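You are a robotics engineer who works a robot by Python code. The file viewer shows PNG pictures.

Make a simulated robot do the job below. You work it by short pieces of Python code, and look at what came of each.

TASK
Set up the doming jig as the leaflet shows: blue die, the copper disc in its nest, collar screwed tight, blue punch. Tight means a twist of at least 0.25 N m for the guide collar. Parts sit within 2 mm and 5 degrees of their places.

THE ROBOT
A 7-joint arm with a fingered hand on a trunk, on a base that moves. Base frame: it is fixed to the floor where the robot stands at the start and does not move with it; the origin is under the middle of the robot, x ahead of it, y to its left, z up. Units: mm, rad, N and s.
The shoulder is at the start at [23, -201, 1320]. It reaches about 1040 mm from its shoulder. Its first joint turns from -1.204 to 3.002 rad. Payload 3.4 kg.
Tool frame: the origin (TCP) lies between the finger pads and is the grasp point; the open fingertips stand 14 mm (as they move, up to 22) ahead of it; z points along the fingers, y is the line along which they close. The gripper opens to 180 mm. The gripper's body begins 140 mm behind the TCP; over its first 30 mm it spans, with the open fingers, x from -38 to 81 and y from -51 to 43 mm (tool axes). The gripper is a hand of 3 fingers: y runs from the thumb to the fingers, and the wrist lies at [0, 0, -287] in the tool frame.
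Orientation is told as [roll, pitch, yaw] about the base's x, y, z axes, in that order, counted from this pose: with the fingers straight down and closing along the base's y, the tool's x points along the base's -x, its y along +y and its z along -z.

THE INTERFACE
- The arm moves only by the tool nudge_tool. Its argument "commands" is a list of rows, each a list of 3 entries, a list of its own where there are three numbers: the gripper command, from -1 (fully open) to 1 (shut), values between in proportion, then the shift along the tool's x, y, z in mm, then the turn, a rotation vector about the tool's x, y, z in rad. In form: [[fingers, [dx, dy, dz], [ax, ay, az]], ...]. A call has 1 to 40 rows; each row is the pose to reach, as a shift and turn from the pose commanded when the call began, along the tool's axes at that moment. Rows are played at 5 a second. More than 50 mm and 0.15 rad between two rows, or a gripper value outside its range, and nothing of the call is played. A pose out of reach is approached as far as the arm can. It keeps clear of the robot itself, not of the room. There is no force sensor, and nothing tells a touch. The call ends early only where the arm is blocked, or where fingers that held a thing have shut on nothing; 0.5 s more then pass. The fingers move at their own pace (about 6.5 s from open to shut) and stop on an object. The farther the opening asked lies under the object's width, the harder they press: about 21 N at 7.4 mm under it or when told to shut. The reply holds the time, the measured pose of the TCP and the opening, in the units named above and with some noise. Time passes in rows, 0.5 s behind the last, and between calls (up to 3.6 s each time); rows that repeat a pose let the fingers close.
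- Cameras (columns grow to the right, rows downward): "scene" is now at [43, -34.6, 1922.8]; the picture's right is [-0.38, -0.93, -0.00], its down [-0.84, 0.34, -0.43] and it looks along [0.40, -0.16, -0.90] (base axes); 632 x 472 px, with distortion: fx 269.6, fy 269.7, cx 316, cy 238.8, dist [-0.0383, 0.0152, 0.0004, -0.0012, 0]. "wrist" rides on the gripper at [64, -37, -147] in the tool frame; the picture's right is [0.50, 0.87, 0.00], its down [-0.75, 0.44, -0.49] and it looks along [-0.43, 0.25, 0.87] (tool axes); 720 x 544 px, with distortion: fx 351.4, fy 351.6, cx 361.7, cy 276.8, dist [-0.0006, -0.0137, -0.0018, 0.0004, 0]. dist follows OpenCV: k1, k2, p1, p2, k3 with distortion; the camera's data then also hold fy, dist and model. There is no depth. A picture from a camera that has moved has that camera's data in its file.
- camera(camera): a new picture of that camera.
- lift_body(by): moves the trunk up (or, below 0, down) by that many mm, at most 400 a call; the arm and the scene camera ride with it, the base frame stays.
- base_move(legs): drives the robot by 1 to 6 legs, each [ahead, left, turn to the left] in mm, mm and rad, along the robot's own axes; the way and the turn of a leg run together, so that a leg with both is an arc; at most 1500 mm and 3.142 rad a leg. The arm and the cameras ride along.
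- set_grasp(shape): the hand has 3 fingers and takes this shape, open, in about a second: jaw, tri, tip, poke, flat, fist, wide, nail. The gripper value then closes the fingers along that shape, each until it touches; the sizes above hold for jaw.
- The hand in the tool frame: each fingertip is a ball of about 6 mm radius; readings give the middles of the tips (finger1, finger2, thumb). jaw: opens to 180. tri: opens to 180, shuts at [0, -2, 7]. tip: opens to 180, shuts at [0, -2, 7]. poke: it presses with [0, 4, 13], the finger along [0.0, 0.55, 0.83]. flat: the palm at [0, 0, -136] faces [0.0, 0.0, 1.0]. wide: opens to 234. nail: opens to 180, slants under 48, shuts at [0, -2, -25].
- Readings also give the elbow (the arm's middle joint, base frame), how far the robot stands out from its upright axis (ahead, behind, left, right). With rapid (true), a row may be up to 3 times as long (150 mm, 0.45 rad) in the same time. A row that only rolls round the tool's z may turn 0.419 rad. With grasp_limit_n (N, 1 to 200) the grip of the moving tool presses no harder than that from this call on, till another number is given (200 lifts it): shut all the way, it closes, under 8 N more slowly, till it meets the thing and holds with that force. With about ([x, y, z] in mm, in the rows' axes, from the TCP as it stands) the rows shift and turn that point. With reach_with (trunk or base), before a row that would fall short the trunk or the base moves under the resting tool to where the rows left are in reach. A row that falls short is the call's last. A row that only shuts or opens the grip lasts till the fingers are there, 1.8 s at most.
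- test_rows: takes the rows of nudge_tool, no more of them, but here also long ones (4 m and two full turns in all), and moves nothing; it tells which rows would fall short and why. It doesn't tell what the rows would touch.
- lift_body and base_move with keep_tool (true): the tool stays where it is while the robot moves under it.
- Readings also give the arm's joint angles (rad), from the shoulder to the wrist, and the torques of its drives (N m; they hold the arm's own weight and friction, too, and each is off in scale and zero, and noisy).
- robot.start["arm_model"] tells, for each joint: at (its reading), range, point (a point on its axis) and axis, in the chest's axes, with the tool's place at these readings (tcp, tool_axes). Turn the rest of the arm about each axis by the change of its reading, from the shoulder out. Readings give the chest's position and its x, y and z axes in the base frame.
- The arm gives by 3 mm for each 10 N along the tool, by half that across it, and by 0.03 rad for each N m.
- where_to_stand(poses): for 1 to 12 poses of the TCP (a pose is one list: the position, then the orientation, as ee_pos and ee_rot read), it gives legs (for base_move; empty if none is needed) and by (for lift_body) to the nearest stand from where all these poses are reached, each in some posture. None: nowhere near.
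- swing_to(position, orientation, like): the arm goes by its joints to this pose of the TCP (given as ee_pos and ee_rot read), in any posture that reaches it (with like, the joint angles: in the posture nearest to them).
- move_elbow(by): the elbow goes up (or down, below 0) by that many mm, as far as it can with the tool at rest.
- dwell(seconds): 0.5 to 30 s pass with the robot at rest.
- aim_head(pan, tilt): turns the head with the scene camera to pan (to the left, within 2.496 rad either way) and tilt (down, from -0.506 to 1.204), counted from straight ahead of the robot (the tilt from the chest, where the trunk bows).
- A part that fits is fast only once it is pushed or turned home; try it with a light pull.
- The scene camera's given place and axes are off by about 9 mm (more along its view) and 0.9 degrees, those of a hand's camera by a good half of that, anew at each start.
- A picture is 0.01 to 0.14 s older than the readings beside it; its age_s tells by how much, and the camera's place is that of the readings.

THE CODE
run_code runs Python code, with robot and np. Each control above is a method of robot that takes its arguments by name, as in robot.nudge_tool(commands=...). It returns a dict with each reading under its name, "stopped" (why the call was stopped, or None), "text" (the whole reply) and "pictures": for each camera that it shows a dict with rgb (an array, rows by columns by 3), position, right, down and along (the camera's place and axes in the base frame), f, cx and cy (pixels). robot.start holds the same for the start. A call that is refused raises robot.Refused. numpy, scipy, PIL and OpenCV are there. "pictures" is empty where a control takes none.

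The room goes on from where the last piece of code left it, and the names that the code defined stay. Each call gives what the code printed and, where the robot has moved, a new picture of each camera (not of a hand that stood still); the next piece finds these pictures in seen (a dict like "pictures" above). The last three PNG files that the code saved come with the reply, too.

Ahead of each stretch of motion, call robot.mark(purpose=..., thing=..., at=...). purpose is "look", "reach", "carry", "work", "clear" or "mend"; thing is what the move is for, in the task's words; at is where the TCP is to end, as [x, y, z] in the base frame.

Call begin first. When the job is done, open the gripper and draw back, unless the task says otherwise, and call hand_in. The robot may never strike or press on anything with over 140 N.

Request:
begin()

```text
The code runs in /workdir/runs/start0.
time: 0.0
ee_pos: [390.4, -257.6, 1178.2]
ee_rot: [0.001, -0.001, -0.003]
width: 179.9
shape: jaw
fingertips: [[83.0, 48.2, 6.8], [-83.4, 47.3, 7.6], [-0.4, -95.9, 7.0]]
joint angles: [-0.349, 2.243, 0.442, 2.033, -1.005, 1.306, 2.229]
joint torques: [13.26, 10.4, 8.21, -2.32, 0.87, -0.07, -0.04]
elbow: [139.0, -492.2, 1543.2]
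trunk travel left (down, up): [-426.0, 116.0]
robot x, y, heading: [1.2, -0.5, 0.004]
stands out: [485.0, 260.0, 242.0, 588.0]
chest position: [5.7, -6.1, 1319.1]
chest axes: [[0.9999, 0.0001, -0.0103], [0.0, 1.0, 0.0049], [0.0103, -0.0049, 0.9999]]
head pan, tilt: [-0.387, 1.126]
at 0 s; pictures: scene, wrist
```

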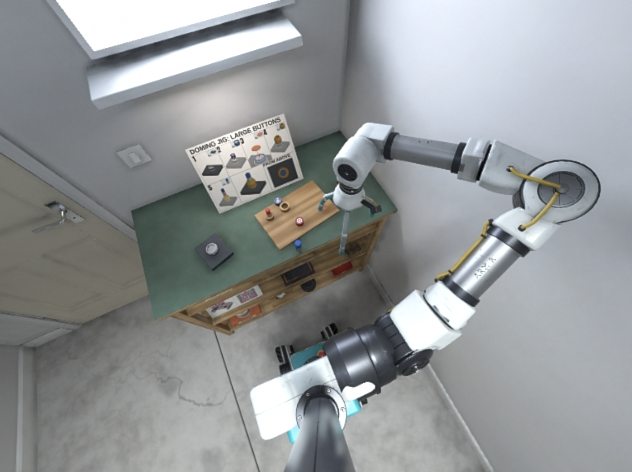

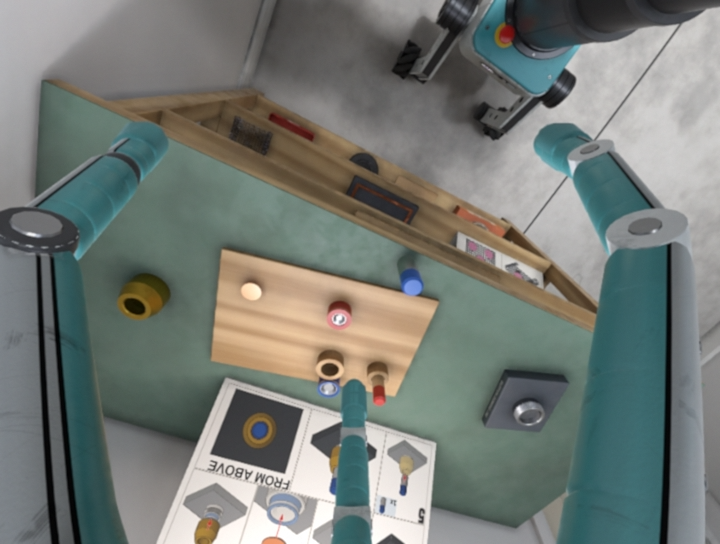

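```python
import numpy as np, cv2
from PIL import Image
S=robot.start
print(S.keys())
print(S['arm_model'])
for k,p in S['pictures'].items():
    print(k,{a:b for a,b in p.items() if a!='rgb'})
def crop(img,box,s,name,rot=0):
    im=Image.fromarray(img).crop(box)
    im=im.resize((int(im.width*s),int(im.height*s)),Image.BICUBIC)
    if rot: im=im.rotate(rot,expand=True)
    im.save(name)
crop(S['pictures']['scene']['rgb'],(170,100,410,290),5,'a.png')
crop(S['pictures']['wrist']['rgb'],(140,360,460,544),4,'b.png',180)
crop(S['pictures']['wrist']['rgb'],(100,230,600,450),2.5,'c.png')
```

```text
dict_keys(['stopped', 'text', 'time', 'ee_pos', 'ee_rot', 'width', 'shape', 'fingertips', 'joint angles', 'joint torques', 'elbow', 'trunk travel left (down, up)', 'robot x, y, heading', 'stands out', 'chest position', 'chest axes', 'head pan, tilt', 'pictures', 'arm_model'])
{'at': [-0.34837, 2.2424, 0.44087, 2.03418, -1.00531, 1.30533, 2.22844], 'range': [[-1.15192, 2.96706], [-0.40143, 2.56563], [-2.56563, 2.56563], [0.03491, 2.51327], [-2.86234, 2.86234], [-2.00713, 2.00713], [-3.00197, 3.00197]], 'point': [[17.5, -119.6, 1.2], [17.5, -194.5, 1.5], [41.8, -284.5, 69.5], [129.7, -486.1, 228.4], [236.9, -438.1, 216.1], [382.0, -243.9, 152.8], [382.6, -244.4, 97.8]], 'axis': [[-0.0001, -1.0, 0.0049], [-0.9406, 0.0017, 0.3395], [0.2112, -0.78, 0.5891], [-0.161, 0.5667, 0.808], [0.768, 0.5861, -0.258], [-0.6096, 0.7926, -0.0142], [0.0122, -0.0086, -0.9999]], 'slides': [False, False, False, False, False, False, False], 'tcp': [385.4, -246.4, -134.4], 'tool_axes': [[-0.9999, 0.0018, -0.0122], [0.0019, 1.0, -0.0086], [0.0122, -0.0086, -0.9999]]}
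scene {'position': array([  43. ,  -34.6, 1922.8]), 'right': array([-0.3776, -0.926 , -0.0038]), 'down': array([-0.8368,  0.343 , -0.4268]), 'along': array([ 0.3965, -0.158 , -0.9043]), 'f': 269.6, 'cx': 316.0, 'cy': 238.8, 'fy': 269.7, 'dist': array([-0.0383,  0.0152,  0.0004, -0.0012,  0.    ]), 'model': 'radial', 'age_s': 0.02}
wrist {'position': array([ 327.9, -294.5, 1324.8]), 'right': array([-4.978e-01,  8.673e-01,  3.000e-04]), 'down': array([0.7547, 0.433 , 0.493 ]), 'along': array([ 0.4275,  0.2456, -0.8701]), 'f': 351.4, 'cx': 361.7, 'cy': 276.8, 'fy': 351.6, 'dist': array([-0.0006, -0.0137, -0.0018,  0.0004,  0.    ]), 'model': 'radial', 'age_s': 0.022}
at 0 s; pictures: a.png, b.png, c.png
```

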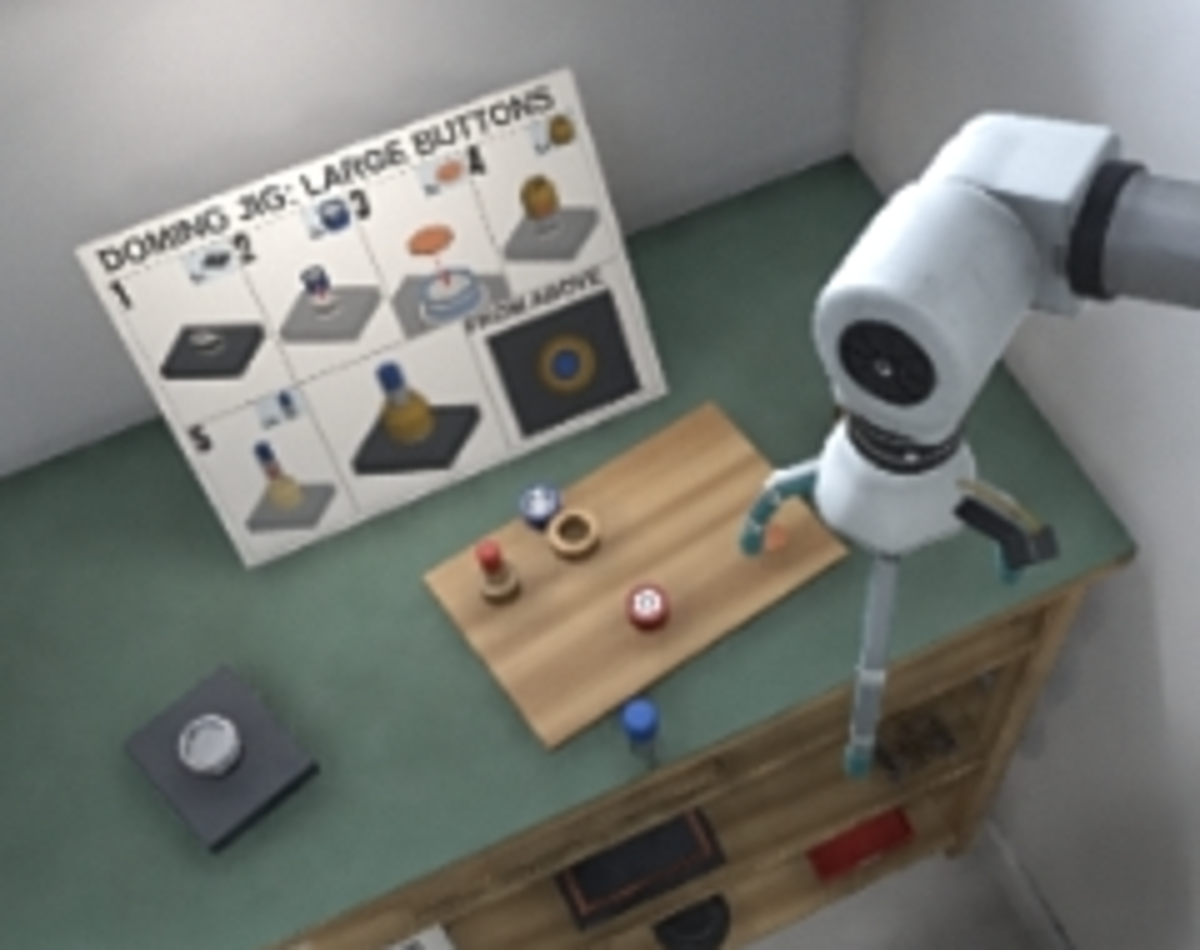

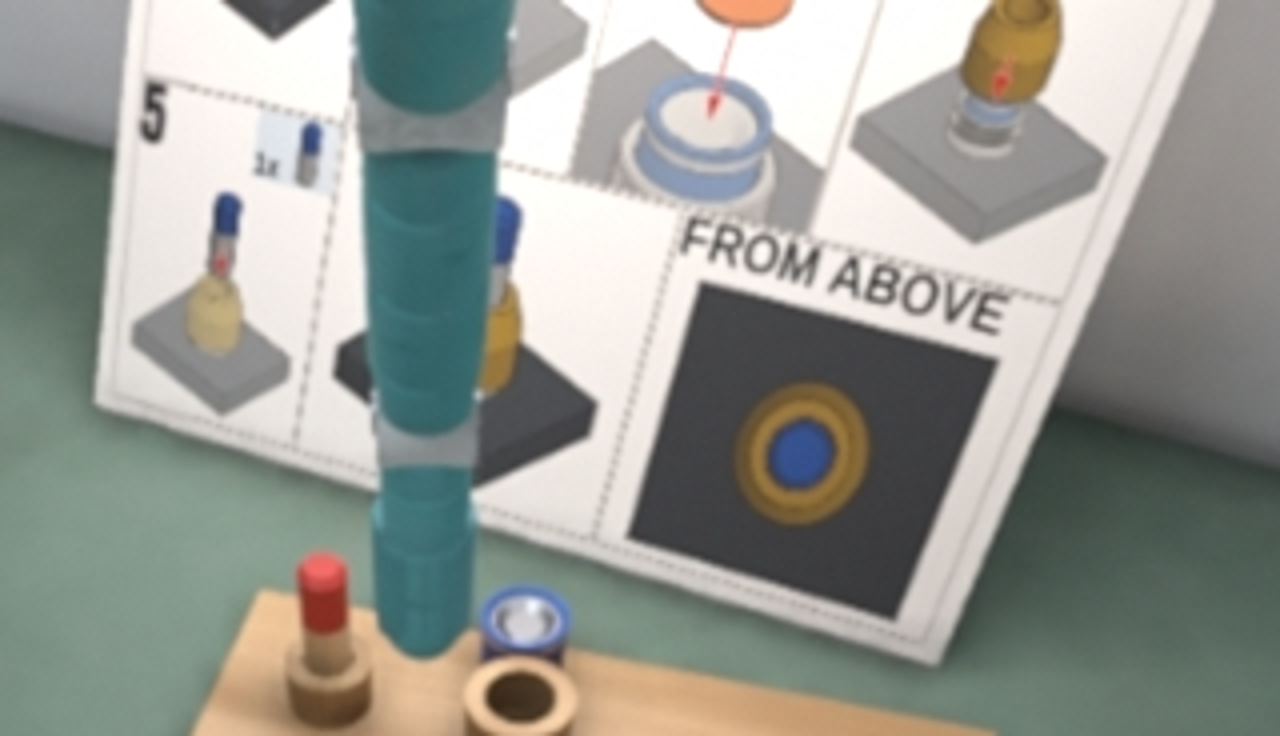

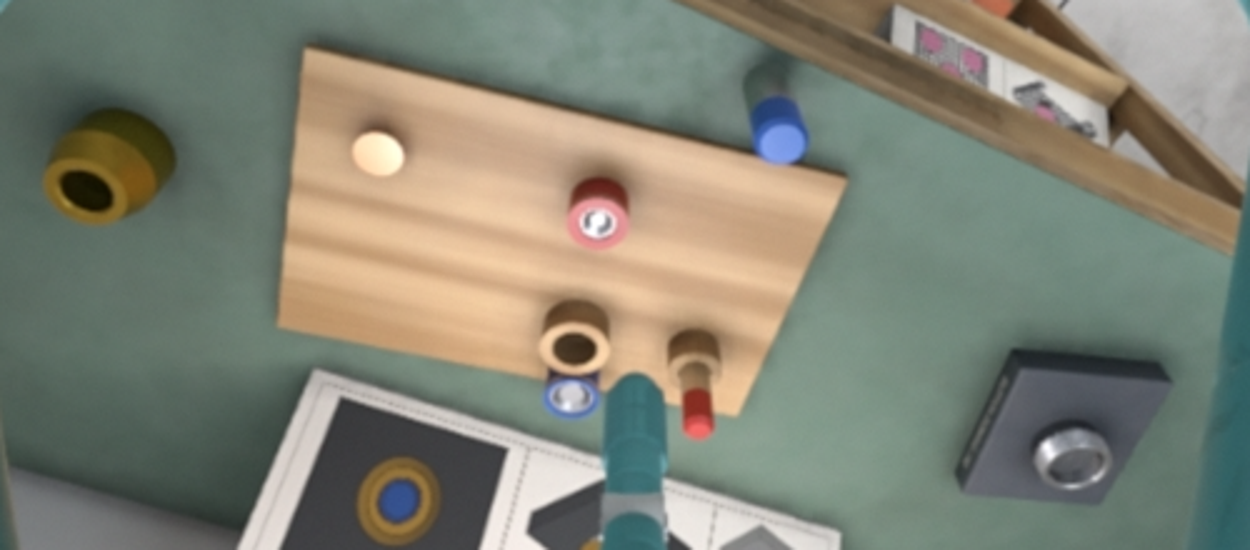

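```python
from scipy.spatial.transform import Rotation as Rot
def K(p): return np.array([[p['f'],0,p['cx']],[0,p['fy'],p['cy']],[0,0,1.]])
def Rc(p):
    R=np.array([p['right'],p['down'],p['along']]).T
    u,s,vt=np.linalg.svd(R); return u@vt
def ray(p,uv):
    n=cv2.undistortPointsIter(np.array([[uv]],float),K(p),np.array(p['dist']),None,None,(3,100,1e-9))[0,0]
    d=Rc(p)@np.array([n[0],n[1],1]); return d/np.linalg.norm(d)
def onz(p,uv,z):
    d=ray(p,uv); o=np.array(p['position']); return o+d*(z-o[2])/d[2]
def proj(p,X):
    X=np.atleast_2d(np.array(X,float)); Y=(X-p['position'])@Rc(p)
    return cv2.projectPoints(Y,np.zeros(3),np.zeros(3),K(p),np.array(p['dist']))[0][:,0]
def tri(obs):
    A=np.zeros((3,3));b=np.zeros(3)
    for p,uv in obs:
        d=ray(p,uv);M=np.eye(3)-np.outer(d,d);A+=M;b+=M@p['position']
    X=np.linalg.solve(A,b)
    return X,[np.round(proj(p,X)[0]-uv,1) for p,uv in obs]
def avg(cam,n=8):
    ps=[robot.camera(camera=cam)['pictures'][cam] for i in range(n)]
    p=dict(ps[0]); p['rgb']=np.clip(np.mean([q['rgb'].astype(float) for q in ps],0)+.5,0,255).astype(np.uint8)
    for k in ['position','right','down','along']: p[k]=np.mean([q[k] for q in ps],0)
    p['sd']=np.std([q['position'] for q in ps],0)
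    return p
r=robot.camera(camera='wrist'); print(r['text'])
s0=avg('scene'); w0=avg('wrist')
print(w0['position'],w0['sd'],s0['position'],s0['sd'])
print(robot.camera(camera='wrist')['text'])
crop(s0['rgb'],(180,105,310,220),9,'a.png')
crop(w0['rgb'],(220,240,450,420),5,'b.png')
crop(s0['rgb'],(185,175,345,280),8,'c.png')
```

```text
taken
[ 327.9 -294.5 1324.8] [5.68434189e-14 0.00000000e+00 0.00000000e+00] [  43.   -34.6 1922.8] [0.00000000e+00 0.00000000e+00 2.27373675e-13]
taken
at 0 s; pictures: a.png, b.png, c.png
```

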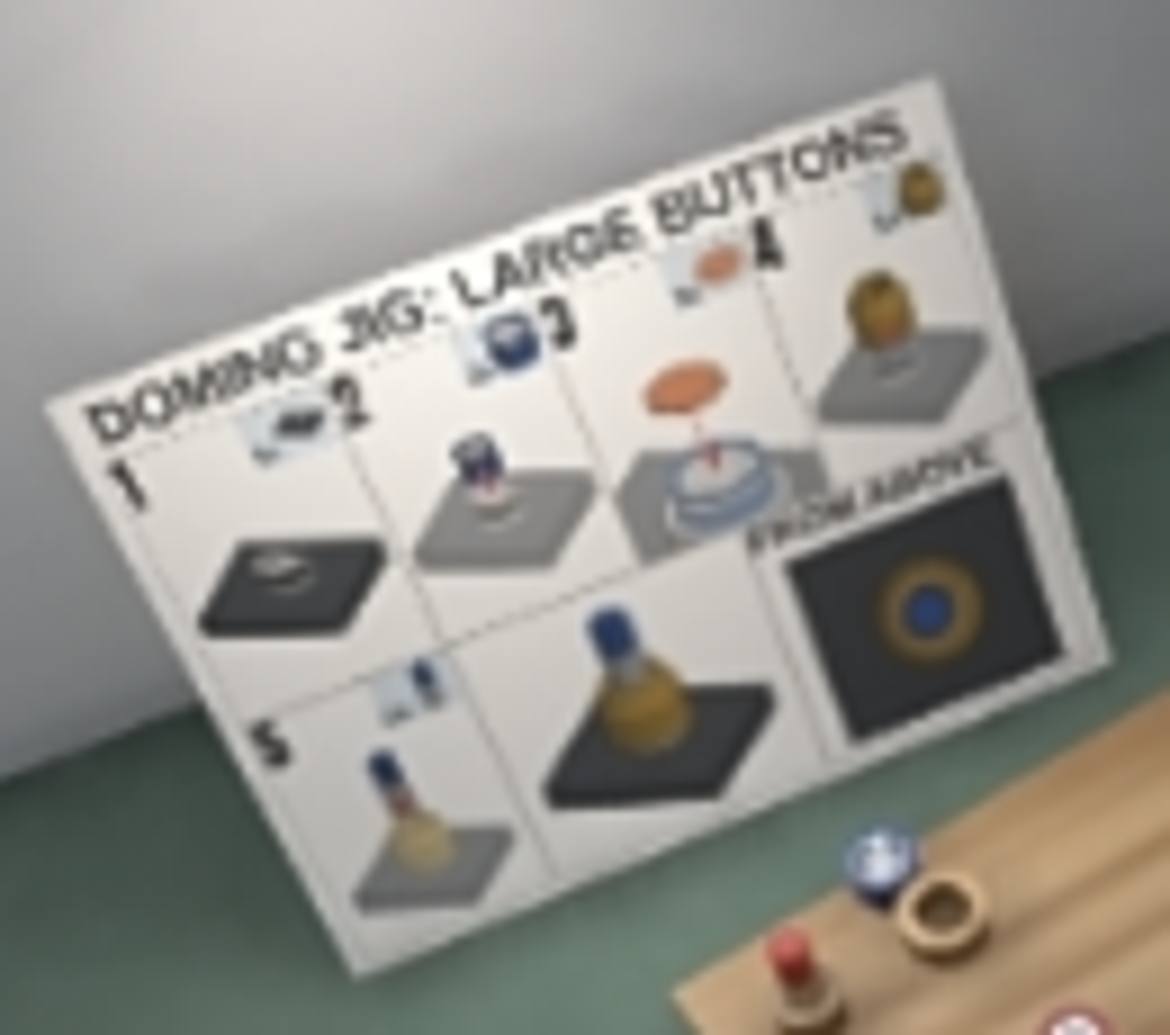

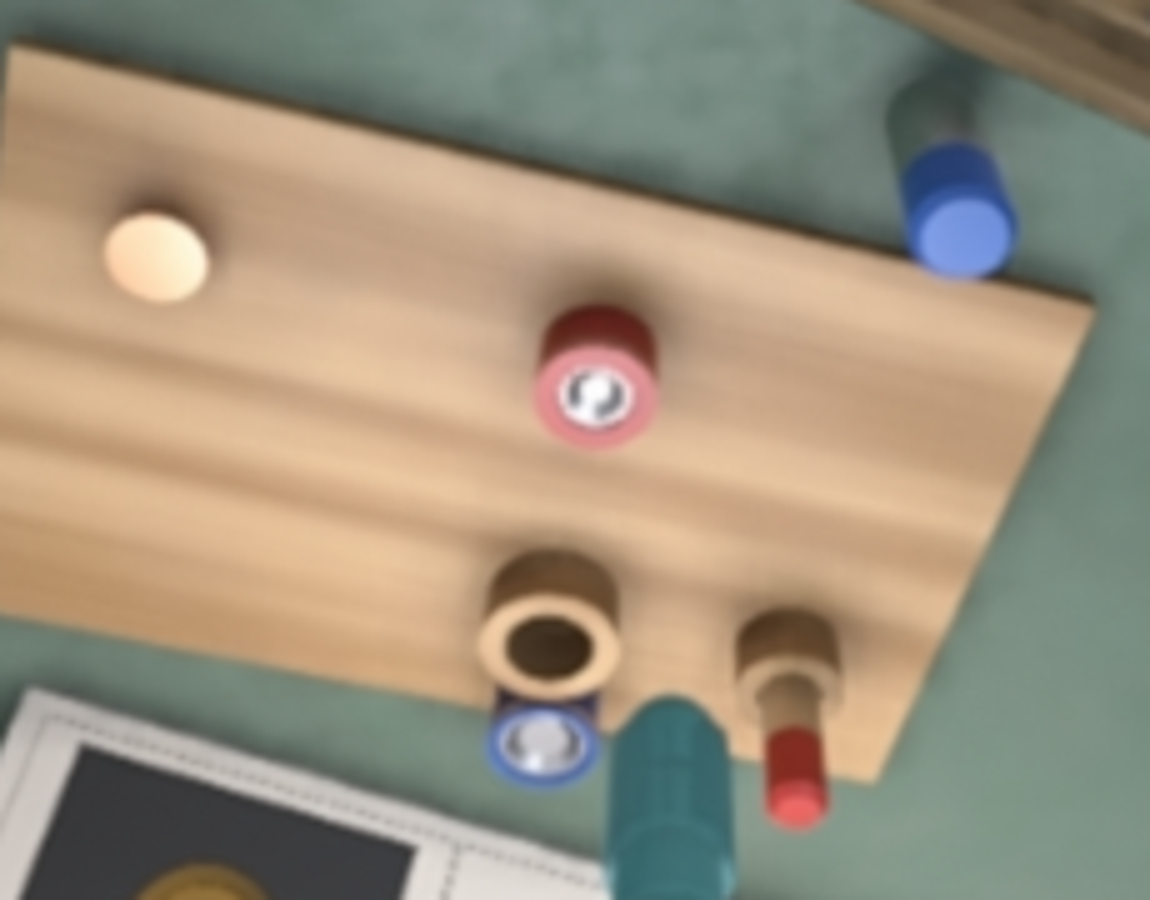

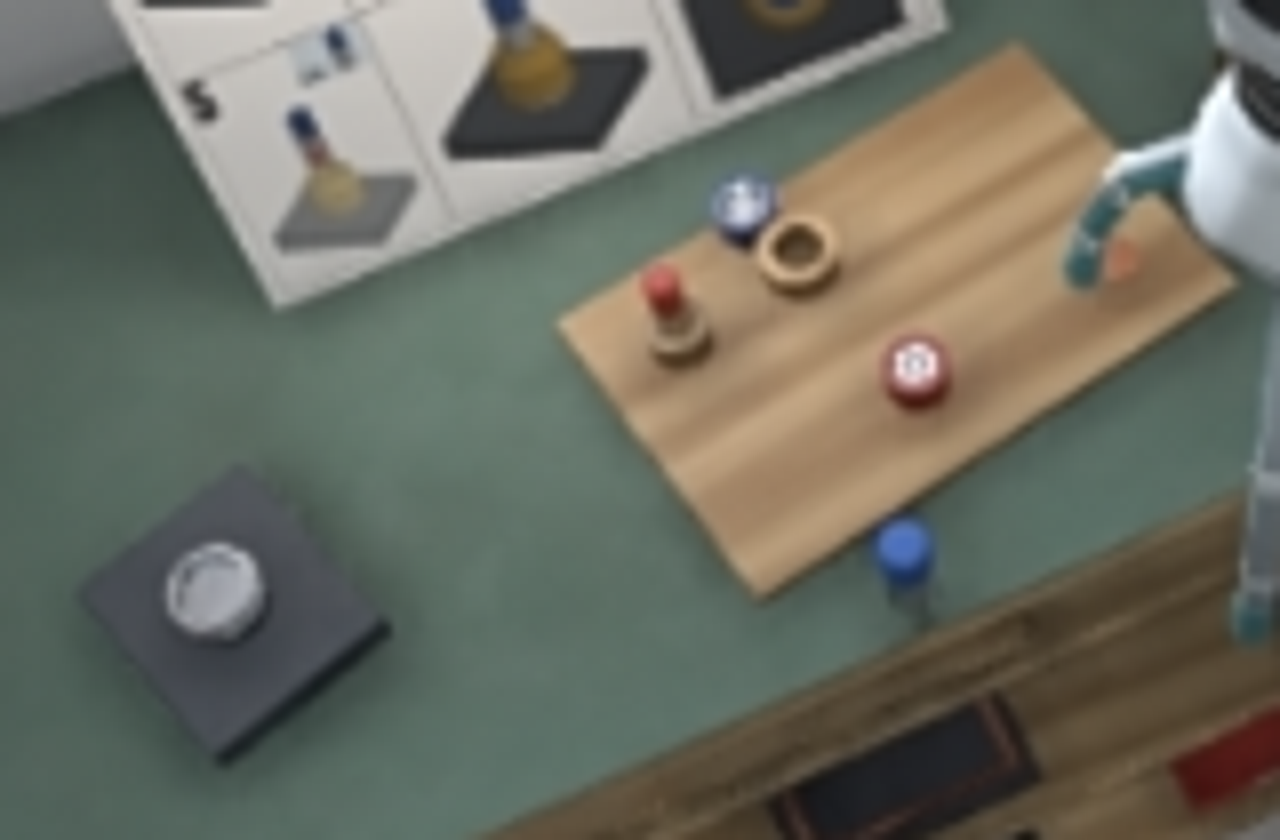

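```python
def cp(x0,y0,s): return lambda X,Y: np.array([x0+X/s-.5,y0+Y/s-.5])
fw=cp(220,240,5); fs=cp(185,175,8); fw2=cp(100,230,2.5)
pts={'bluedie':(fw(543,745),fs(744,203)),'holder':(fw(549,647),fs(797,250)),'reddie':(fw(596,396),fs(916,363)),
'bluepunch':(fw(964,237),fs(904,543)),'redpunch':(fw(797,805),fs(660,282)),'disc':(fw(156,256),fs(1117,260)),
'b1':(fw(1095,306),fs(762,598)),'b2':(fw(877,783),fs(556,323)),'b3':(fw(10,45),fs(1238,284)),'b4':(fw2(279,325),fs(1015,42)),
'boss':(fw2(1073,461),fs(213,589)),'p1':(fw2(1172,380),fs(220,757)),'p2':(fw2(1102,502),fs(79,595)),'p3':(fw2(963,490),fs(240,464)),'p4':(fw2(1018,367),fs(386,619)),
'leaf':(fw(28,688),fs(948,30))}
for k,(a,b) in pts.items():
    X,e=tri([(w0,a),(s0,b)]); print(k,X.round(1),e)
crop(w0['rgb'],(470,355,590,445),9,'a.png')
crop(w0['rgb'],(105,260,185,330),12,'b.png')
```

```text
bluedie [ 723.6 -125.5  925.7] [array([ 1.8, -1.6]), array([ 0.1, -0.8])]
holder [ 685.2 -142.8  924.7] [array([ 2.2, -2. ]), array([ 0.1, -1. ])]
reddie [ 592.4 -176.5  928.1] [array([ 1.8, -2.2]), array([-0.1, -0.9])]
bluepunch [ 485.5 -130.3  955.7] [array([ 1.7, -3.5]), array([-0.4, -1.1])]
redpunch [668.9 -66.  964.1] [array([ 2.1, -2.3]), array([ 0. , -1.1])]
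disc [ 605.6 -298.2  935.6] [array([ 2.1, -1.6]), array([ 0.1, -0.8])]
b1 [512.1 -57.1 895.1] [array([ 1.7, -3.3]), array([-0.5, -1.2])]
b2 [708.1  -6.7 899. ] [array([ 1.8, -2.1]), array([-0. , -1.1])]
b3 [ 564.9 -350.6  939.1] [array([ 1.8, -1.4]), array([ 0.1, -0.6])]
b4 [ 776.2 -307.1  911.2] [array([ 0.9, -0.4]), array([ 0.1, -0.3])]
boss [613.3 201.3 918. ] [array([ 1.7, -2.8]), array([-0.3, -1.3])]
p1 [532.1 223.3 900.5] [array([ 1.9, -3.4]), array([-0.5, -1.5])]
p2 [646.6 270.8 902. ] [array([ 1.9, -3. ]), array([-0.3, -1.5])]
p3 [689.3 175.3 900.3] [array([ 1.7, -2.5]), array([-0.2, -1.3])]
p4 [573.8 126.1 900.1] [array([ 2.1, -3.5]), array([-0.4, -1.6])]
leaf [ 799.4 -274.9  912. ] [array([ 1.6, -0.7]), array([ 0.2, -0.5])]
at 0 s; pictures: a.png, b.png
```

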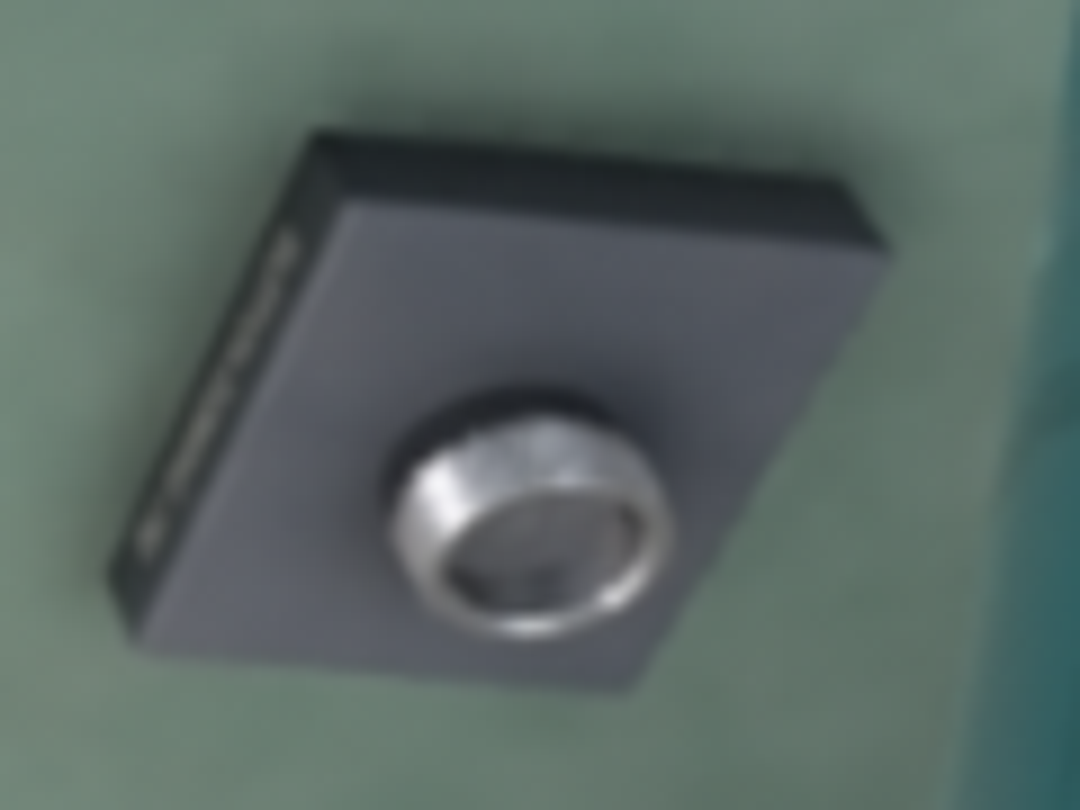

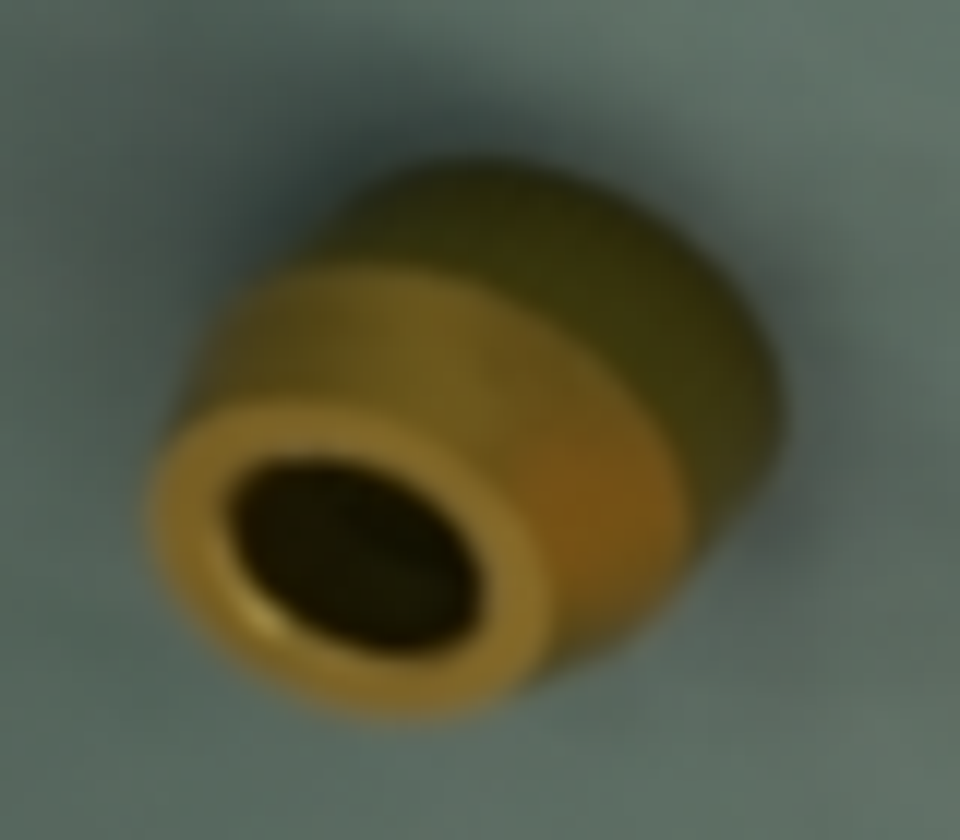

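```python
print('collar top',onz(w0,cp(105,260,12)(350,560),935), 'base', onz(w0,cp(105,260,12)(530,380),880))
for z in (880,):
    for uv in [(43,81),(300,187),(597,328),(518,527),(105,420),(200,441)]: print(uv,onz(w0,uv,z).round())
poses=[[730,-122,900,0,0,-0.1],[612,200,915,0,0,0.5],[612,200,1060,0,0,0.5],[630,-298,900,0,0,0],[625,-450,910,0,0,0],[490,-128,945,0,0,0]]
r=robot.where_to_stand(poses=poses); print(r['text'])
AM=S['arm_model']
def fk(q,full=False):
    T=np.eye(4); Ts=[]
    for i in range(7):
        a=np.array(AM['axis'][i]);a/=np.linalg.norm(a);p=np.array(AM['point'][i])
        R=Rot.from_rotvec(a*(q[i]-AM['at'][i])).as_matrix();M=np.eye(4);M[:3,:3]=R;M[:3,3]=p-R@p
        T=T@M;Ts.append(T)
    E=np.eye(4);E[:3,:3]=np.array(AM['tool_axes']).T;E[:3,3]=AM['tcp']
    return (T@E,Ts) if full else T@E
R0=np.diag([-1.,1,-1])
def Rof(rpy): return Rot.from_euler('xyz',rpy).as_matrix()@R0
cmd={'p':np.array(S['ee_pos'],float),'R':Rof([0,0,0]),'g':-1.}
def row(p,R,g): return [float(g),[float(v) for v in cmd['R'].T@(np.array(p)-cmd['p'])],[float(v) for v in Rot.from_matrix(cmd['R'].T@R).as_rotvec()]]
for P in poses:
    print(P,robot.test_rows(commands=[row(P[:3],Rof(P[3:]),-1)])['text'])
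crop(s0['rgb'],(150,230,450,472),4,'a.png')
```

```text
collar top [ 711.61998402 -427.54534199  935.        ] base [ 726.56912334 -432.56541328  880.        ]
(43, 81) [ 506. -605.  880.]
(300, 187) [ 472. -302.  880.]
(597, 328) [442. 203. 880.]
(518, 527) [973. 523. 880.]
(105, 420) [1066. -438.  880.]
(200, 441) [1033. -261.  880.]
legs: [[150.0, 0.0, 0.0]]
by: 0.0
[730, -122, 900, 0, 0, -0.1] would fall short: row 1 (row 1: joint 1, 2 at its end (1 is at the shoulder); short by 184.0 mm and 0.052 rad; another posture of the arm reaches the last pose; with reach_with the robot looks for a place from which the rows are in reach)
fingertips at the last pose, as now bent (base frame): [[653.0, -65.0, 894.0], [818.0, -82.0, 894.0], [720.0, -217.0, 894.0]]
[612, 200, 915, 0, 0, 0.5] would fall short: row 1 (row 1: joint 1, 2 at its end (1 is at the shoulder); short by 336.0 mm and 0.279 rad; another posture of the arm reaches the last pose; with reach_with the robot looks for a place from which the rows are in reach)
fingertips at the last pose, as now bent (base frame): [[517.0, 203.0, 909.0], [663.0, 282.0, 909.0], [659.0, 116.0, 909.0]]
[612, 200, 1060, 0, 0, 0.5] would fall short: row 1 (row 1: joint 1, 2 at its end (1 is at the shoulder); short by 297.0 mm and 0.297 rad; another posture of the arm reaches the last pose; with reach_with the robot looks for a place from which the rows are in reach)
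fingertips at the last pose, as now bent (base frame): [[517.0, 203.0, 1054.0], [663.0, 282.0, 1054.0], [659.0, 116.0, 1054.0]]
[630, -298, 900, 0, 0, 0] would fall short: row 1 (row 1: joint 1, 2 at its end (1 is at the shoulder); short by 33.0 mm and 0.0 rad; another posture of the arm reaches the last pose; with reach_with the robot looks for a place from which the rows are in reach)
fingertips at the last pose, as now bent (base frame): [[547.0, -249.0, 894.0], [713.0, -250.0, 894.0], [630.0, -393.0, 894.0]]
[625, -450, 910, 0, 0, 0] would fall short: row 1 (row 1: joint 1, 2 at its end (1 is at the shoulder); short by 7.0 mm and 0.0 rad; another posture of the arm reaches the last pose; with reach_with the robot looks for a place from which the rows are in reach)
fingertips at the last pose, as now bent (base frame): [[542.0, -401.0, 904.0], [708.0, -402.0, 904.0], [624.0, -545.0, 904.0]]
[490, -128, 945, 0, 0, 0] would fall short: row 1 (row 1: joint 1, 2 at its end (1 is at the shoulder); short by 6.0 mm and 0.0 rad; another posture of the arm reaches the last pose; with reach_with the robot looks for a place from which the rows are in reach)
fingertips at the last pose, as now bent (base frame): [[407.0, -79.0, 939.0], [573.0, -79.0, 939.0], [490.0, -223.0, 939.0]]
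at 0 s; pictures: scene, wrist, a.png
```

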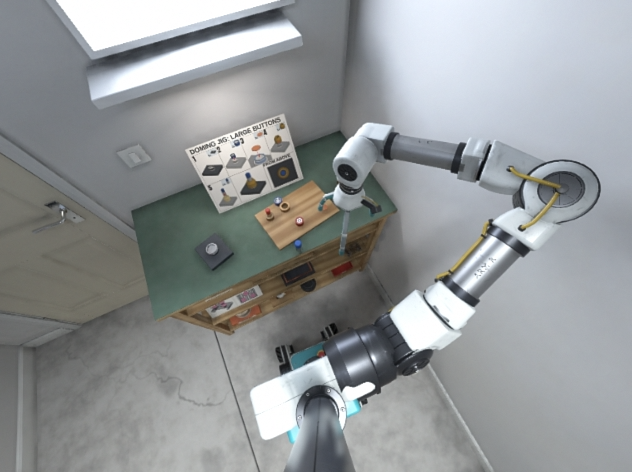

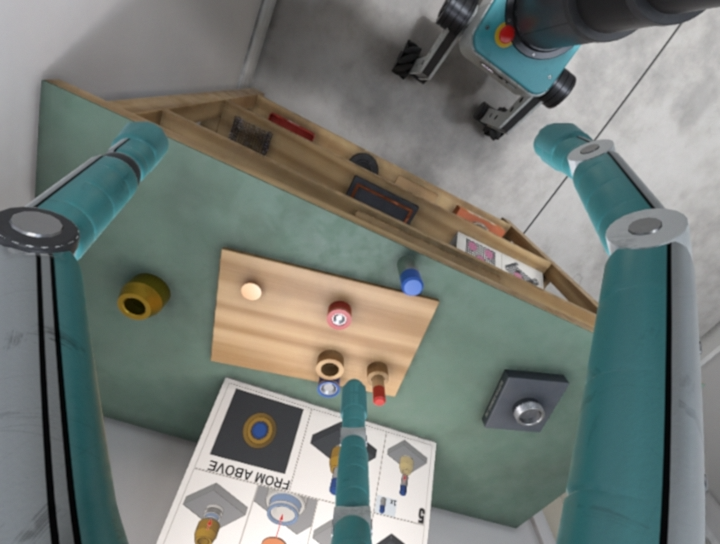

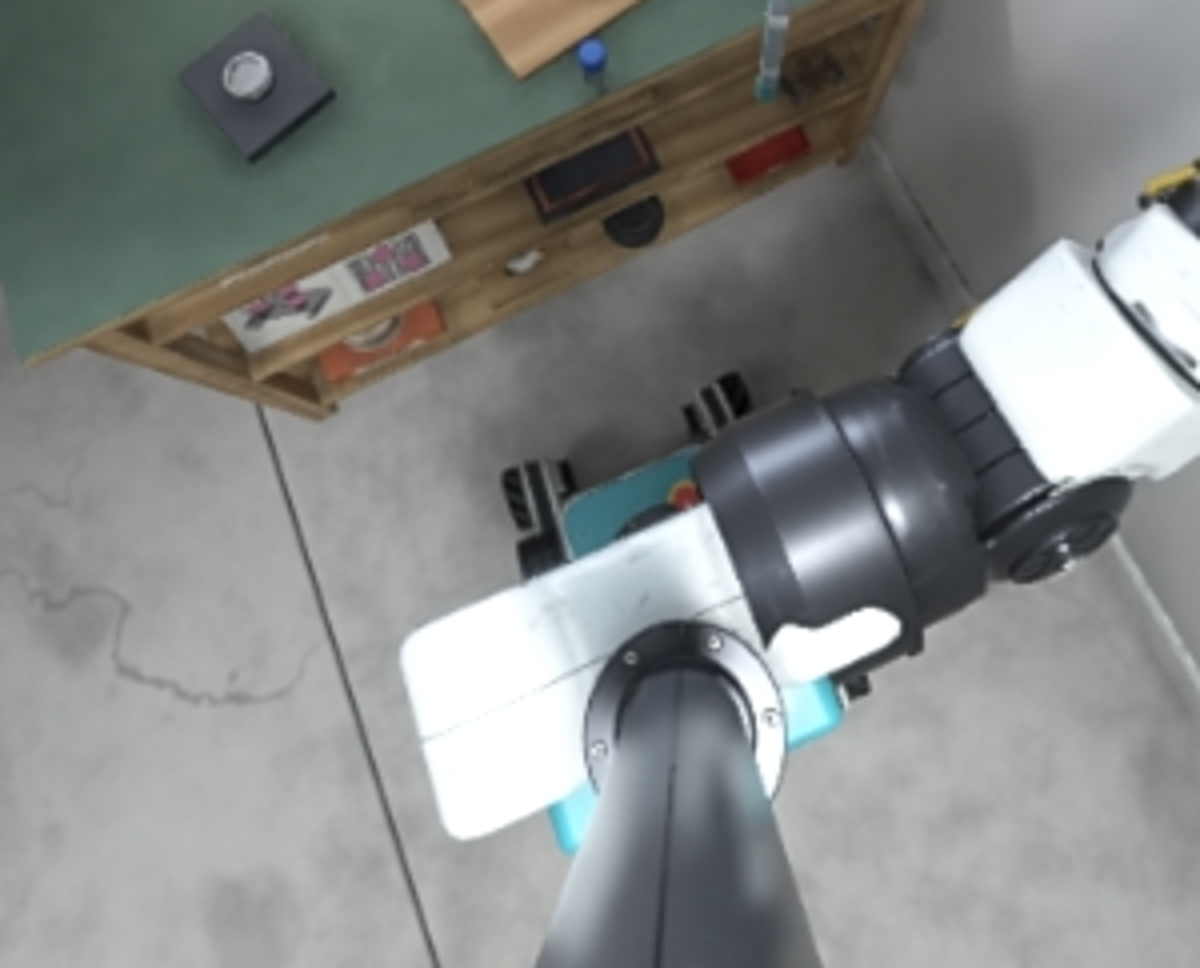

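```python
from scipy.optimize import least_squares, minimize
RG=np.array(AM['range'])
chest0=np.array(S['chest position']); CA=np.array(S['chest axes']).T
def Rz(a): return Rot.from_euler('z',a).as_matrix()
def ik(p,R,q0):
    # p,R in robot frame (as at start)
    pc=CA.T@(p-chest0);Rcx=CA.T@R
    def f(q):
        T=fk(q)
        m=np.minimum(q-RG[:,0],RG[:,1]-q)
        return np.r_[(T[:3,3]-pc),300*(T[:3,2]-Rcx[:,2]),2*np.maximum(0,0.6-m[:6]),0.05*(q-q0)]
    s=least_squares(f,q0,bounds=(RG[:,0],RG[:,1]),max_nfev=60)
    q=s.x;return q,np.linalg.norm(s.fun[:6]),np.minimum(q-RG[:,0],RG[:,1]-q)[:6].min()
q0=np.array(AM['at'])
keys=[[735,-122,895],[612,200,915],[612,200,1060],[660,-298,895],[722,-430,905],[490,-128,945]]
for b in [(50,50,0.6),(50,100,0.6),(30,50,0.8),(30,100,0.8),(0,50,0.9),(30,0,0.9),(100,150,0.4)]:
    out=[]
    for P in keys:
        p=Rz(-b[2])@(np.array(P)-[b[0],b[1],0]); q,e,m=ik(p,R0,q0); out.append((round(e,1),round(m,2)))
    print(b,out)
# walls and bench feet on the floor
for uv in [(368,266),(392,305),(428,365),(490,470),(233,333),(362,271)]: print(uv,onz(s0,uv,0).round())
for uv in [(277,347),(333,324)]: print(uv,onz(s0,uv,60).round())
```

```text
(50, 50, 0.6) [(np.float64(0.0), np.float64(0.26)), (np.float64(8.6), np.float64(0.0)), (np.float64(0.0), np.float64(0.07)), (np.float64(0.0), np.float64(0.65)), (np.float64(0.0), np.float64(0.72)), (np.float64(0.0), np.float64(0.27))]
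(50, 100, 0.6) [(np.float64(0.0), np.float64(0.35)), (np.float64(0.0), np.float64(0.03)), (np.float64(0.0), np.float64(0.18)), (np.float64(0.0), np.float64(0.6)), (np.float64(0.0), np.float64(0.53)), (np.float64(0.0), np.float64(0.3))]
(30, 50, 0.8) [(np.float64(0.0), np.float64(0.89)), (np.float64(0.0), np.float64(0.1)), (np.float64(0.0), np.float64(0.31)), (np.float64(0.0), np.float64(0.31)), (np.float64(0.0), np.float64(0.35)), (np.float64(0.0), np.float64(0.26))]
(30, 100, 0.8) [(np.float64(0.0), np.float64(0.77)), (np.float64(0.0), np.float64(0.18)), (np.float64(0.0), np.float64(0.43)), (np.float64(0.0), np.float64(0.29)), (np.float64(0.0), np.float64(0.37)), (np.float64(0.0), np.float64(0.3))]
(0, 50, 0.9) [(np.float64(0.0), np.float64(0.76)), (np.float64(0.0), np.float64(0.18)), (np.float64(0.0), np.float64(0.44)), (np.float64(0.0), np.float64(0.28)), (np.float64(0.0), np.float64(0.34)), (np.float64(0.0), np.float64(0.33))]
(30, 0, 0.9) [(np.float64(0.0), np.float64(0.79)), (np.float64(0.0), np.float64(0.1)), (np.float64(0.0), np.float64(0.32)), (np.float64(0.0), np.float64(0.27)), (np.float64(0.0), np.float64(0.29)), (np.float64(0.0), np.float64(0.22))]
(100, 150, 0.4) [(np.float64(0.0), np.float64(0.22)), (np.float64(5.5), np.float64(0.0)), (np.float64(0.0), np.float64(0.07)), (np.float64(0.0), np.float64(0.79)), (np.float64(0.0), np.float64(0.62)), (np.float64(0.0), np.float64(0.27))]
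(368, 266) [ 528. -648.   -0.]
(392, 305) [ 201. -674.    0.]
(428, 365) [-234. -704.    0.]
(490, 470) [-841. -741.    0.]
(233, 333) [443. 421.   0.]
(362, 271) [ 509. -588.    0.]
(277, 347) [240. 164.  60.]
(333, 324) [ 235. -228.   60.]
at 0 s; pictures: none, as the robot has not moved
```

```python
res=[]
for bx in (20,50):
  for by in (100,150,200):
    for th in (0.7,0.8,0.9,1.0):
        out=[]
        for P in keys:
            p=Rz(-th)@(np.array(P)-[bx,by,0]); q,e,m=ik(p,R0,q0); out.append(float(round(m if e<1 else -e,2)))
        res.append((min(out),bx,by,th,out))
for r_ in sorted(res,reverse=True)[:10]: print(r_)
for b in [(50,150,0.8),(50,130,0.9)]:
  for P in keys:
    p=Rz(-b[2])@(np.array(P)-[b[0],b[1],0]); q,e,m=ik(p,R0,q0)
    T=fk(q); Rw=Rz(b[2])@CA@T[:3,:3]; yaw=Rot.from_matrix(Rw@R0.T).as_euler('xyz')[2]
    print(b,P,q.round(2),'yaw for q7=0:',round(yaw+q[6],2))
```

```text
(0.29, 50, 200, 0.7, [0.74, 0.29, 0.58, 0.32, 0.37, 0.3])
(0.28, 20, 150, 0.8, [0.69, 0.28, 0.57, 0.3, 0.45, 0.3])
(0.26, 20, 100, 0.9, [0.63, 0.3, 0.59, 0.26, 0.35, 0.27])
(0.25, 50, 150, 0.8, [0.66, 0.3, 0.59, 0.27, 0.37, 0.25])
(0.23, 50, 100, 0.9, [0.64, 0.32, 0.6, 0.24, 0.3, 0.23])
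(0.2, 20, 150, 0.9, [0.38, 0.46, 0.68, 0.25, 0.4, 0.2])
(0.19, 50, 200, 0.8, [0.71, 0.46, 0.58, 0.27, 0.36, 0.19])
(0.19, 50, 100, 0.8, [0.7, 0.19, 0.44, 0.28, 0.33, 0.25])
(0.18, 50, 150, 0.7, [0.84, 0.18, 0.43, 0.32, 0.45, 0.32])
(0.18, 20, 100, 0.8, [0.81, 0.18, 0.43, 0.31, 0.4, 0.33])
(50, 150, 0.8) [735, -122, 895] [ 0.04  1.91 -0.96  1.45 -0.94  0.78  2.23] yaw for q7=0: 1.8
(50, 150, 0.8) [612, 200, 915] [-0.85  2.13  0.24  1.83 -1.32  0.84  2.27] yaw for q7=0: 2.84
(50, 150, 0.8) [612, 200, 1060] [-0.56  1.97  0.39  1.88 -1.3   1.28  2.23] yaw for q7=0: 2.82
(50, 150, 0.8) [660, -298, 895] [-0.79  0.8   1.25  1.4  -2.13  1.74  2.21] yaw for q7=0: 1.47
(50, 150, 0.8) [722, -430, 905] [-0.68  1.06  1.35  0.73 -2.27  1.64  2.2 ] yaw for q7=0: 1.04
(50, 150, 0.8) [490, -128, 945] [ 0.79  2.31 -1.6   2.21 -1.48  0.76  2.23] yaw for q7=0: 2.22
(50, 130, 0.9) [735, -122, 895] [ 0.17  1.97 -1.2   1.51 -0.84  0.7   2.23] yaw for q7=0: 1.76
(50, 130, 0.9) [612, 200, 915] [-0.74  2.04  0.14  1.85 -1.36  0.86  2.26] yaw for q7=0: 2.89
(50, 130, 0.9) [612, 200, 1060] [-0.33  1.95  0.14  1.91 -1.29  1.26  2.22] yaw for q7=0: 2.85
(50, 130, 0.9) [660, -298, 895] [-0.83  0.69  1.36  1.45 -2.16  1.77  2.21] yaw for q7=0: 1.47
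(50, 130, 0.9) [722, -430, 905] [-0.78  0.94  1.53  0.82 -2.31  1.68  2.2 ] yaw for q7=0: 1.06
(50, 130, 0.9) [490, -128, 945] [ 0.58  2.38 -1.64  2.24 -1.38  0.54  1.83] yaw for q7=0: 2.2
at 0 s; pictures: none, as the robot has not moved
```

```python
def testroute(b,route):
    rows=[row(Rz(-b[2])@(np.array(P[:3])-[b[0],b[1],0]),Rof([0,0,P[3]-b[2]]),0) for P in route]
    try: return robot.test_rows(commands=rows)['text'].split('\n')[0]
    except robot.Refused as e: return str(e)
D=[735,-122];J=[612,200];C=[660,-298];L=[722,-430];Pn=[490,-128]
r1=[D+[1000,-.1],D+[895,-.1],D+[1000,-.1],J+[1000,1.2],J+[915,1.2],J+[1000,1.2],C+[1000,0],C+[895,0],C+[1000,0],J+[1000,1.2],J+[920,1.2],J+[1000,1.2],L+[1000,2.5],L+[900,2.5]]
r2=[L+[1000,2.5],L+[900,2.5],L+[1020,2.5],J+[1020,5.3],J+[915,5.3],J+[915,2.6],J+[915,0.1],J+[1020,0.1],Pn+[1020,0.1],Pn+[940,0.1],Pn+[1060,0.1],J+[1060,1],J+[980,1]]
for b in [(50,180,0.72),(30,150,0.8),(70,220,0.62),(50,220,0.7),(90,250,0.5)]:
    print(b,'\n ',testroute(b,r1),'\n ',testroute(b,r2))
```

```text
(50, 180, 0.72) 
  every row is in reach 
  would fall short: row 4, 5, 6 (row 4: joint 2, 7 at its end (1 is at the shoulder); short by 34.0 mm and 0.175 rad; another posture of the arm reaches the last pose; with reach_with the robot looks for a place from which the rows are in reach)
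(30, 150, 0.8) 
  every row is in reach 
  would fall short: row 4, 5, 6 (row 4: joint 2, 7 at its end (1 is at the shoulder); short by 29.0 mm and 0.157 rad; another posture of the arm reaches the last pose; with reach_with the robot looks for a place from which the rows are in reach)
(70, 220, 0.62) 
  every row is in reach 
  would fall short: row 4, 5, 6 (row 4: joint 2, 7 at its end (1 is at the shoulder); short by 35.0 mm and 0.192 rad; another posture of the arm reaches the last pose; with reach_with the robot looks for a place from which the rows are in reach)
(50, 220, 0.7) 
  every row is in reach 
  would fall short: row 4, 5 (row 4: joint 2, 7 at its end (1 is at the shoulder); short by 20.0 mm and 0.105 rad; another posture of the arm reaches the last pose; with reach_with the robot looks for a place from which the rows are in reach)
(90, 250, 0.5) 
  every row is in reach 
  would fall short: row 4, 5, 6 (row 4: joint 6, 7 at its end (1 is at the shoulder); short by 86.0 mm and 0.471 rad; another posture of the arm reaches the last pose; with reach_with the robot looks for a place from which the rows are in reach)
at 0 s; pictures: scene, wrist
```

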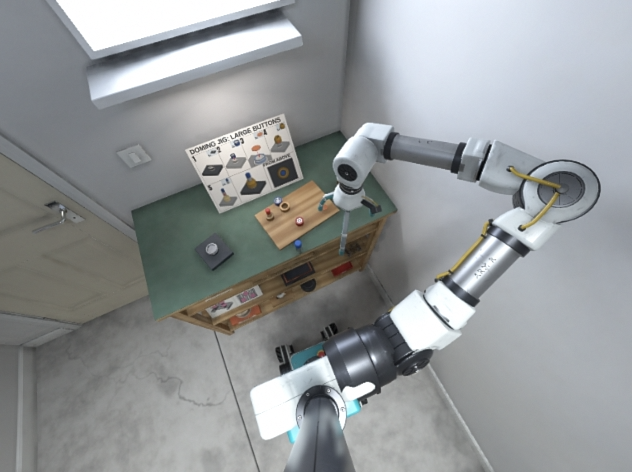

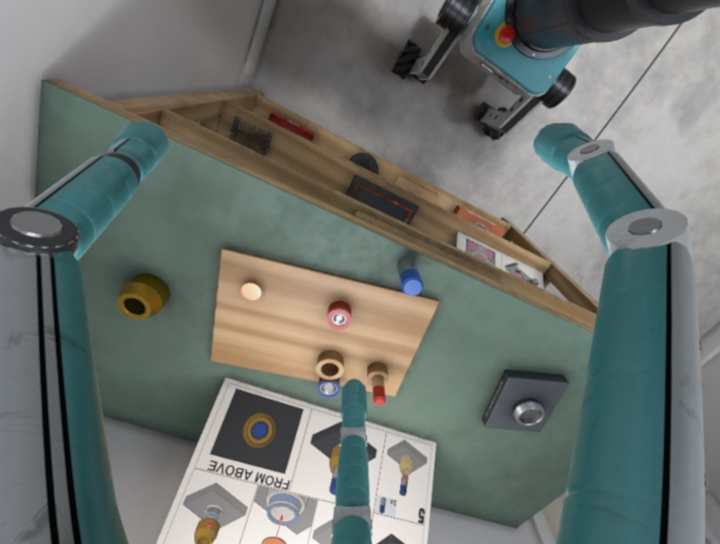

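```python
th=0.75; V=np.array([[np.sin(th),-(1-np.cos(th))],[1-np.cos(th),np.sin(th)]])/th
leg=np.linalg.solve(V,[35,195]); print(leg)
end=Rz(th)@cmd['p']+[35,195,0]
robot.mark(purpose='reach',thing='blue die',at=[float(v) for v in end])
r=robot.base_move(legs=[[float(leg[0]),float(leg[1]),th]]); print(r['text'])
r2_=robot.aim_head(pan=-1.1,tilt=1.05); print(r2_['text'])
rb=[r,r2_]
```

```text
[106.46878521 172.64751759]
time: 3.0
ee_pos: [493.3, 281.0, 1177.8]
ee_rot: [0.002, 0.001, 0.763]
width: 179.9
shape: jaw
fingertips: [[83.0, 48.2, 6.8], [-83.4, 47.3, 7.6], [-0.4, -95.9, 7.0]]
joint angles: [-0.349, 2.243, 0.44, 2.033, -1.005, 1.306, 2.227]
joint torques: [13.06, 10.68, 8.34, -1.66, 0.98, -0.12, 0.03]
elbow: [475.9, -63.8, 1543.6]
trunk travel left (down, up): [-426.0, 116.0]
robot x, y, heading: [31.0, 195.7, 0.76]
stands out: [485.0, 284.0, 271.0, 589.0]
chest position: [40.2, 194.5, 1320.7]
chest axes: [[0.7212, 0.6927, -0.0103], [-0.6927, 0.7212, 0.0049], [0.0108, 0.0036, 0.9999]]
head pan, tilt: [-0.387, 1.126]
time: 4.4
ee_pos: [493.5, 281.0, 1177.8]
ee_rot: [0.002, 0.001, 0.763]
width: 179.9
shape: jaw
fingertips: [[83.0, 48.2, 6.8], [-83.4, 47.3, 7.6], [-0.4, -95.9, 7.0]]
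joint angles: [-0.349, 2.241, 0.44, 2.033, -1.005, 1.306, 2.227]
joint torques: [13.86, 10.0, 7.99, -2.24, 0.83, -0.03, -0.09]
elbow: [474.7, -66.5, 1544.2]
trunk travel left (down, up): [-426.0, 116.0]
robot x, y, heading: [31.2, 195.6, 0.76]
stands out: [485.0, 284.0, 271.0, 588.0]
chest position: [40.3, 194.6, 1320.7]
chest axes: [[0.7212, 0.6927, -0.0103], [-0.6927, 0.7212, 0.0048], [0.0108, 0.0037, 0.9999]]
head pan, tilt: [-1.098, 1.051]
at 4 s; pictures: scene, wrist
```

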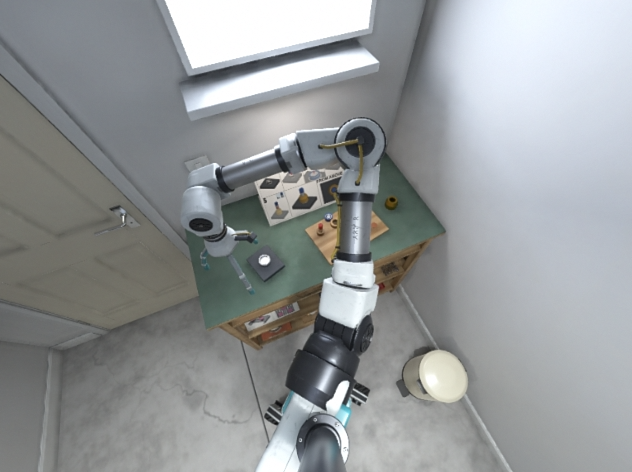

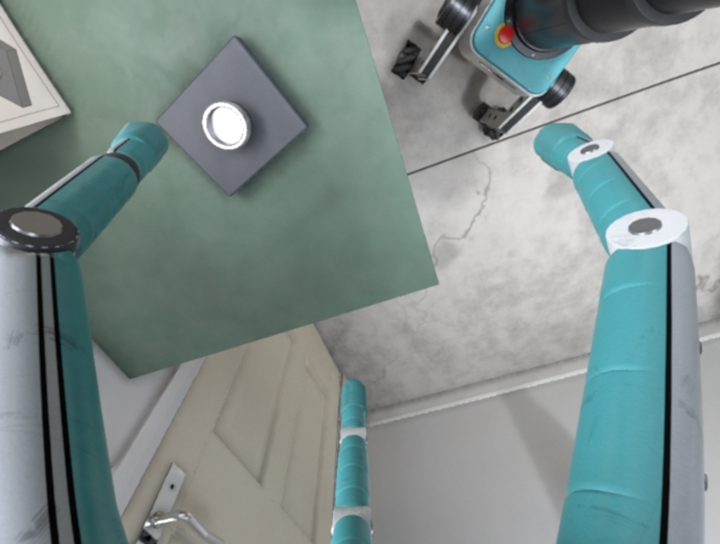

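```python
s1=avg('scene'); w1=avg('wrist')
print(w1['position'],w1['sd'],seen['wrist']['position'],w1['right'],w1['down'],w1['along'])
crop(w1['rgb'],(150,25,320,205),6,'a.png')
crop(s1['rgb'],(240,160,420,300),7,'b.png')
print(np.abs(w1['rgb'].astype(float)-seen['wrist']['rgb']).mean())
```

```text
[ 472.2  210.3 1325.6] [5.68434189e-14 2.84217094e-14 2.27373675e-13] [ 472.2  210.3 1325.6] [-0.9602  0.2793  0.002 ] [0.2442 0.8358 0.4917] [ 0.1356  0.4726 -0.8708]
3.4934946895424837
at 4 s; pictures: a.png, b.png
```

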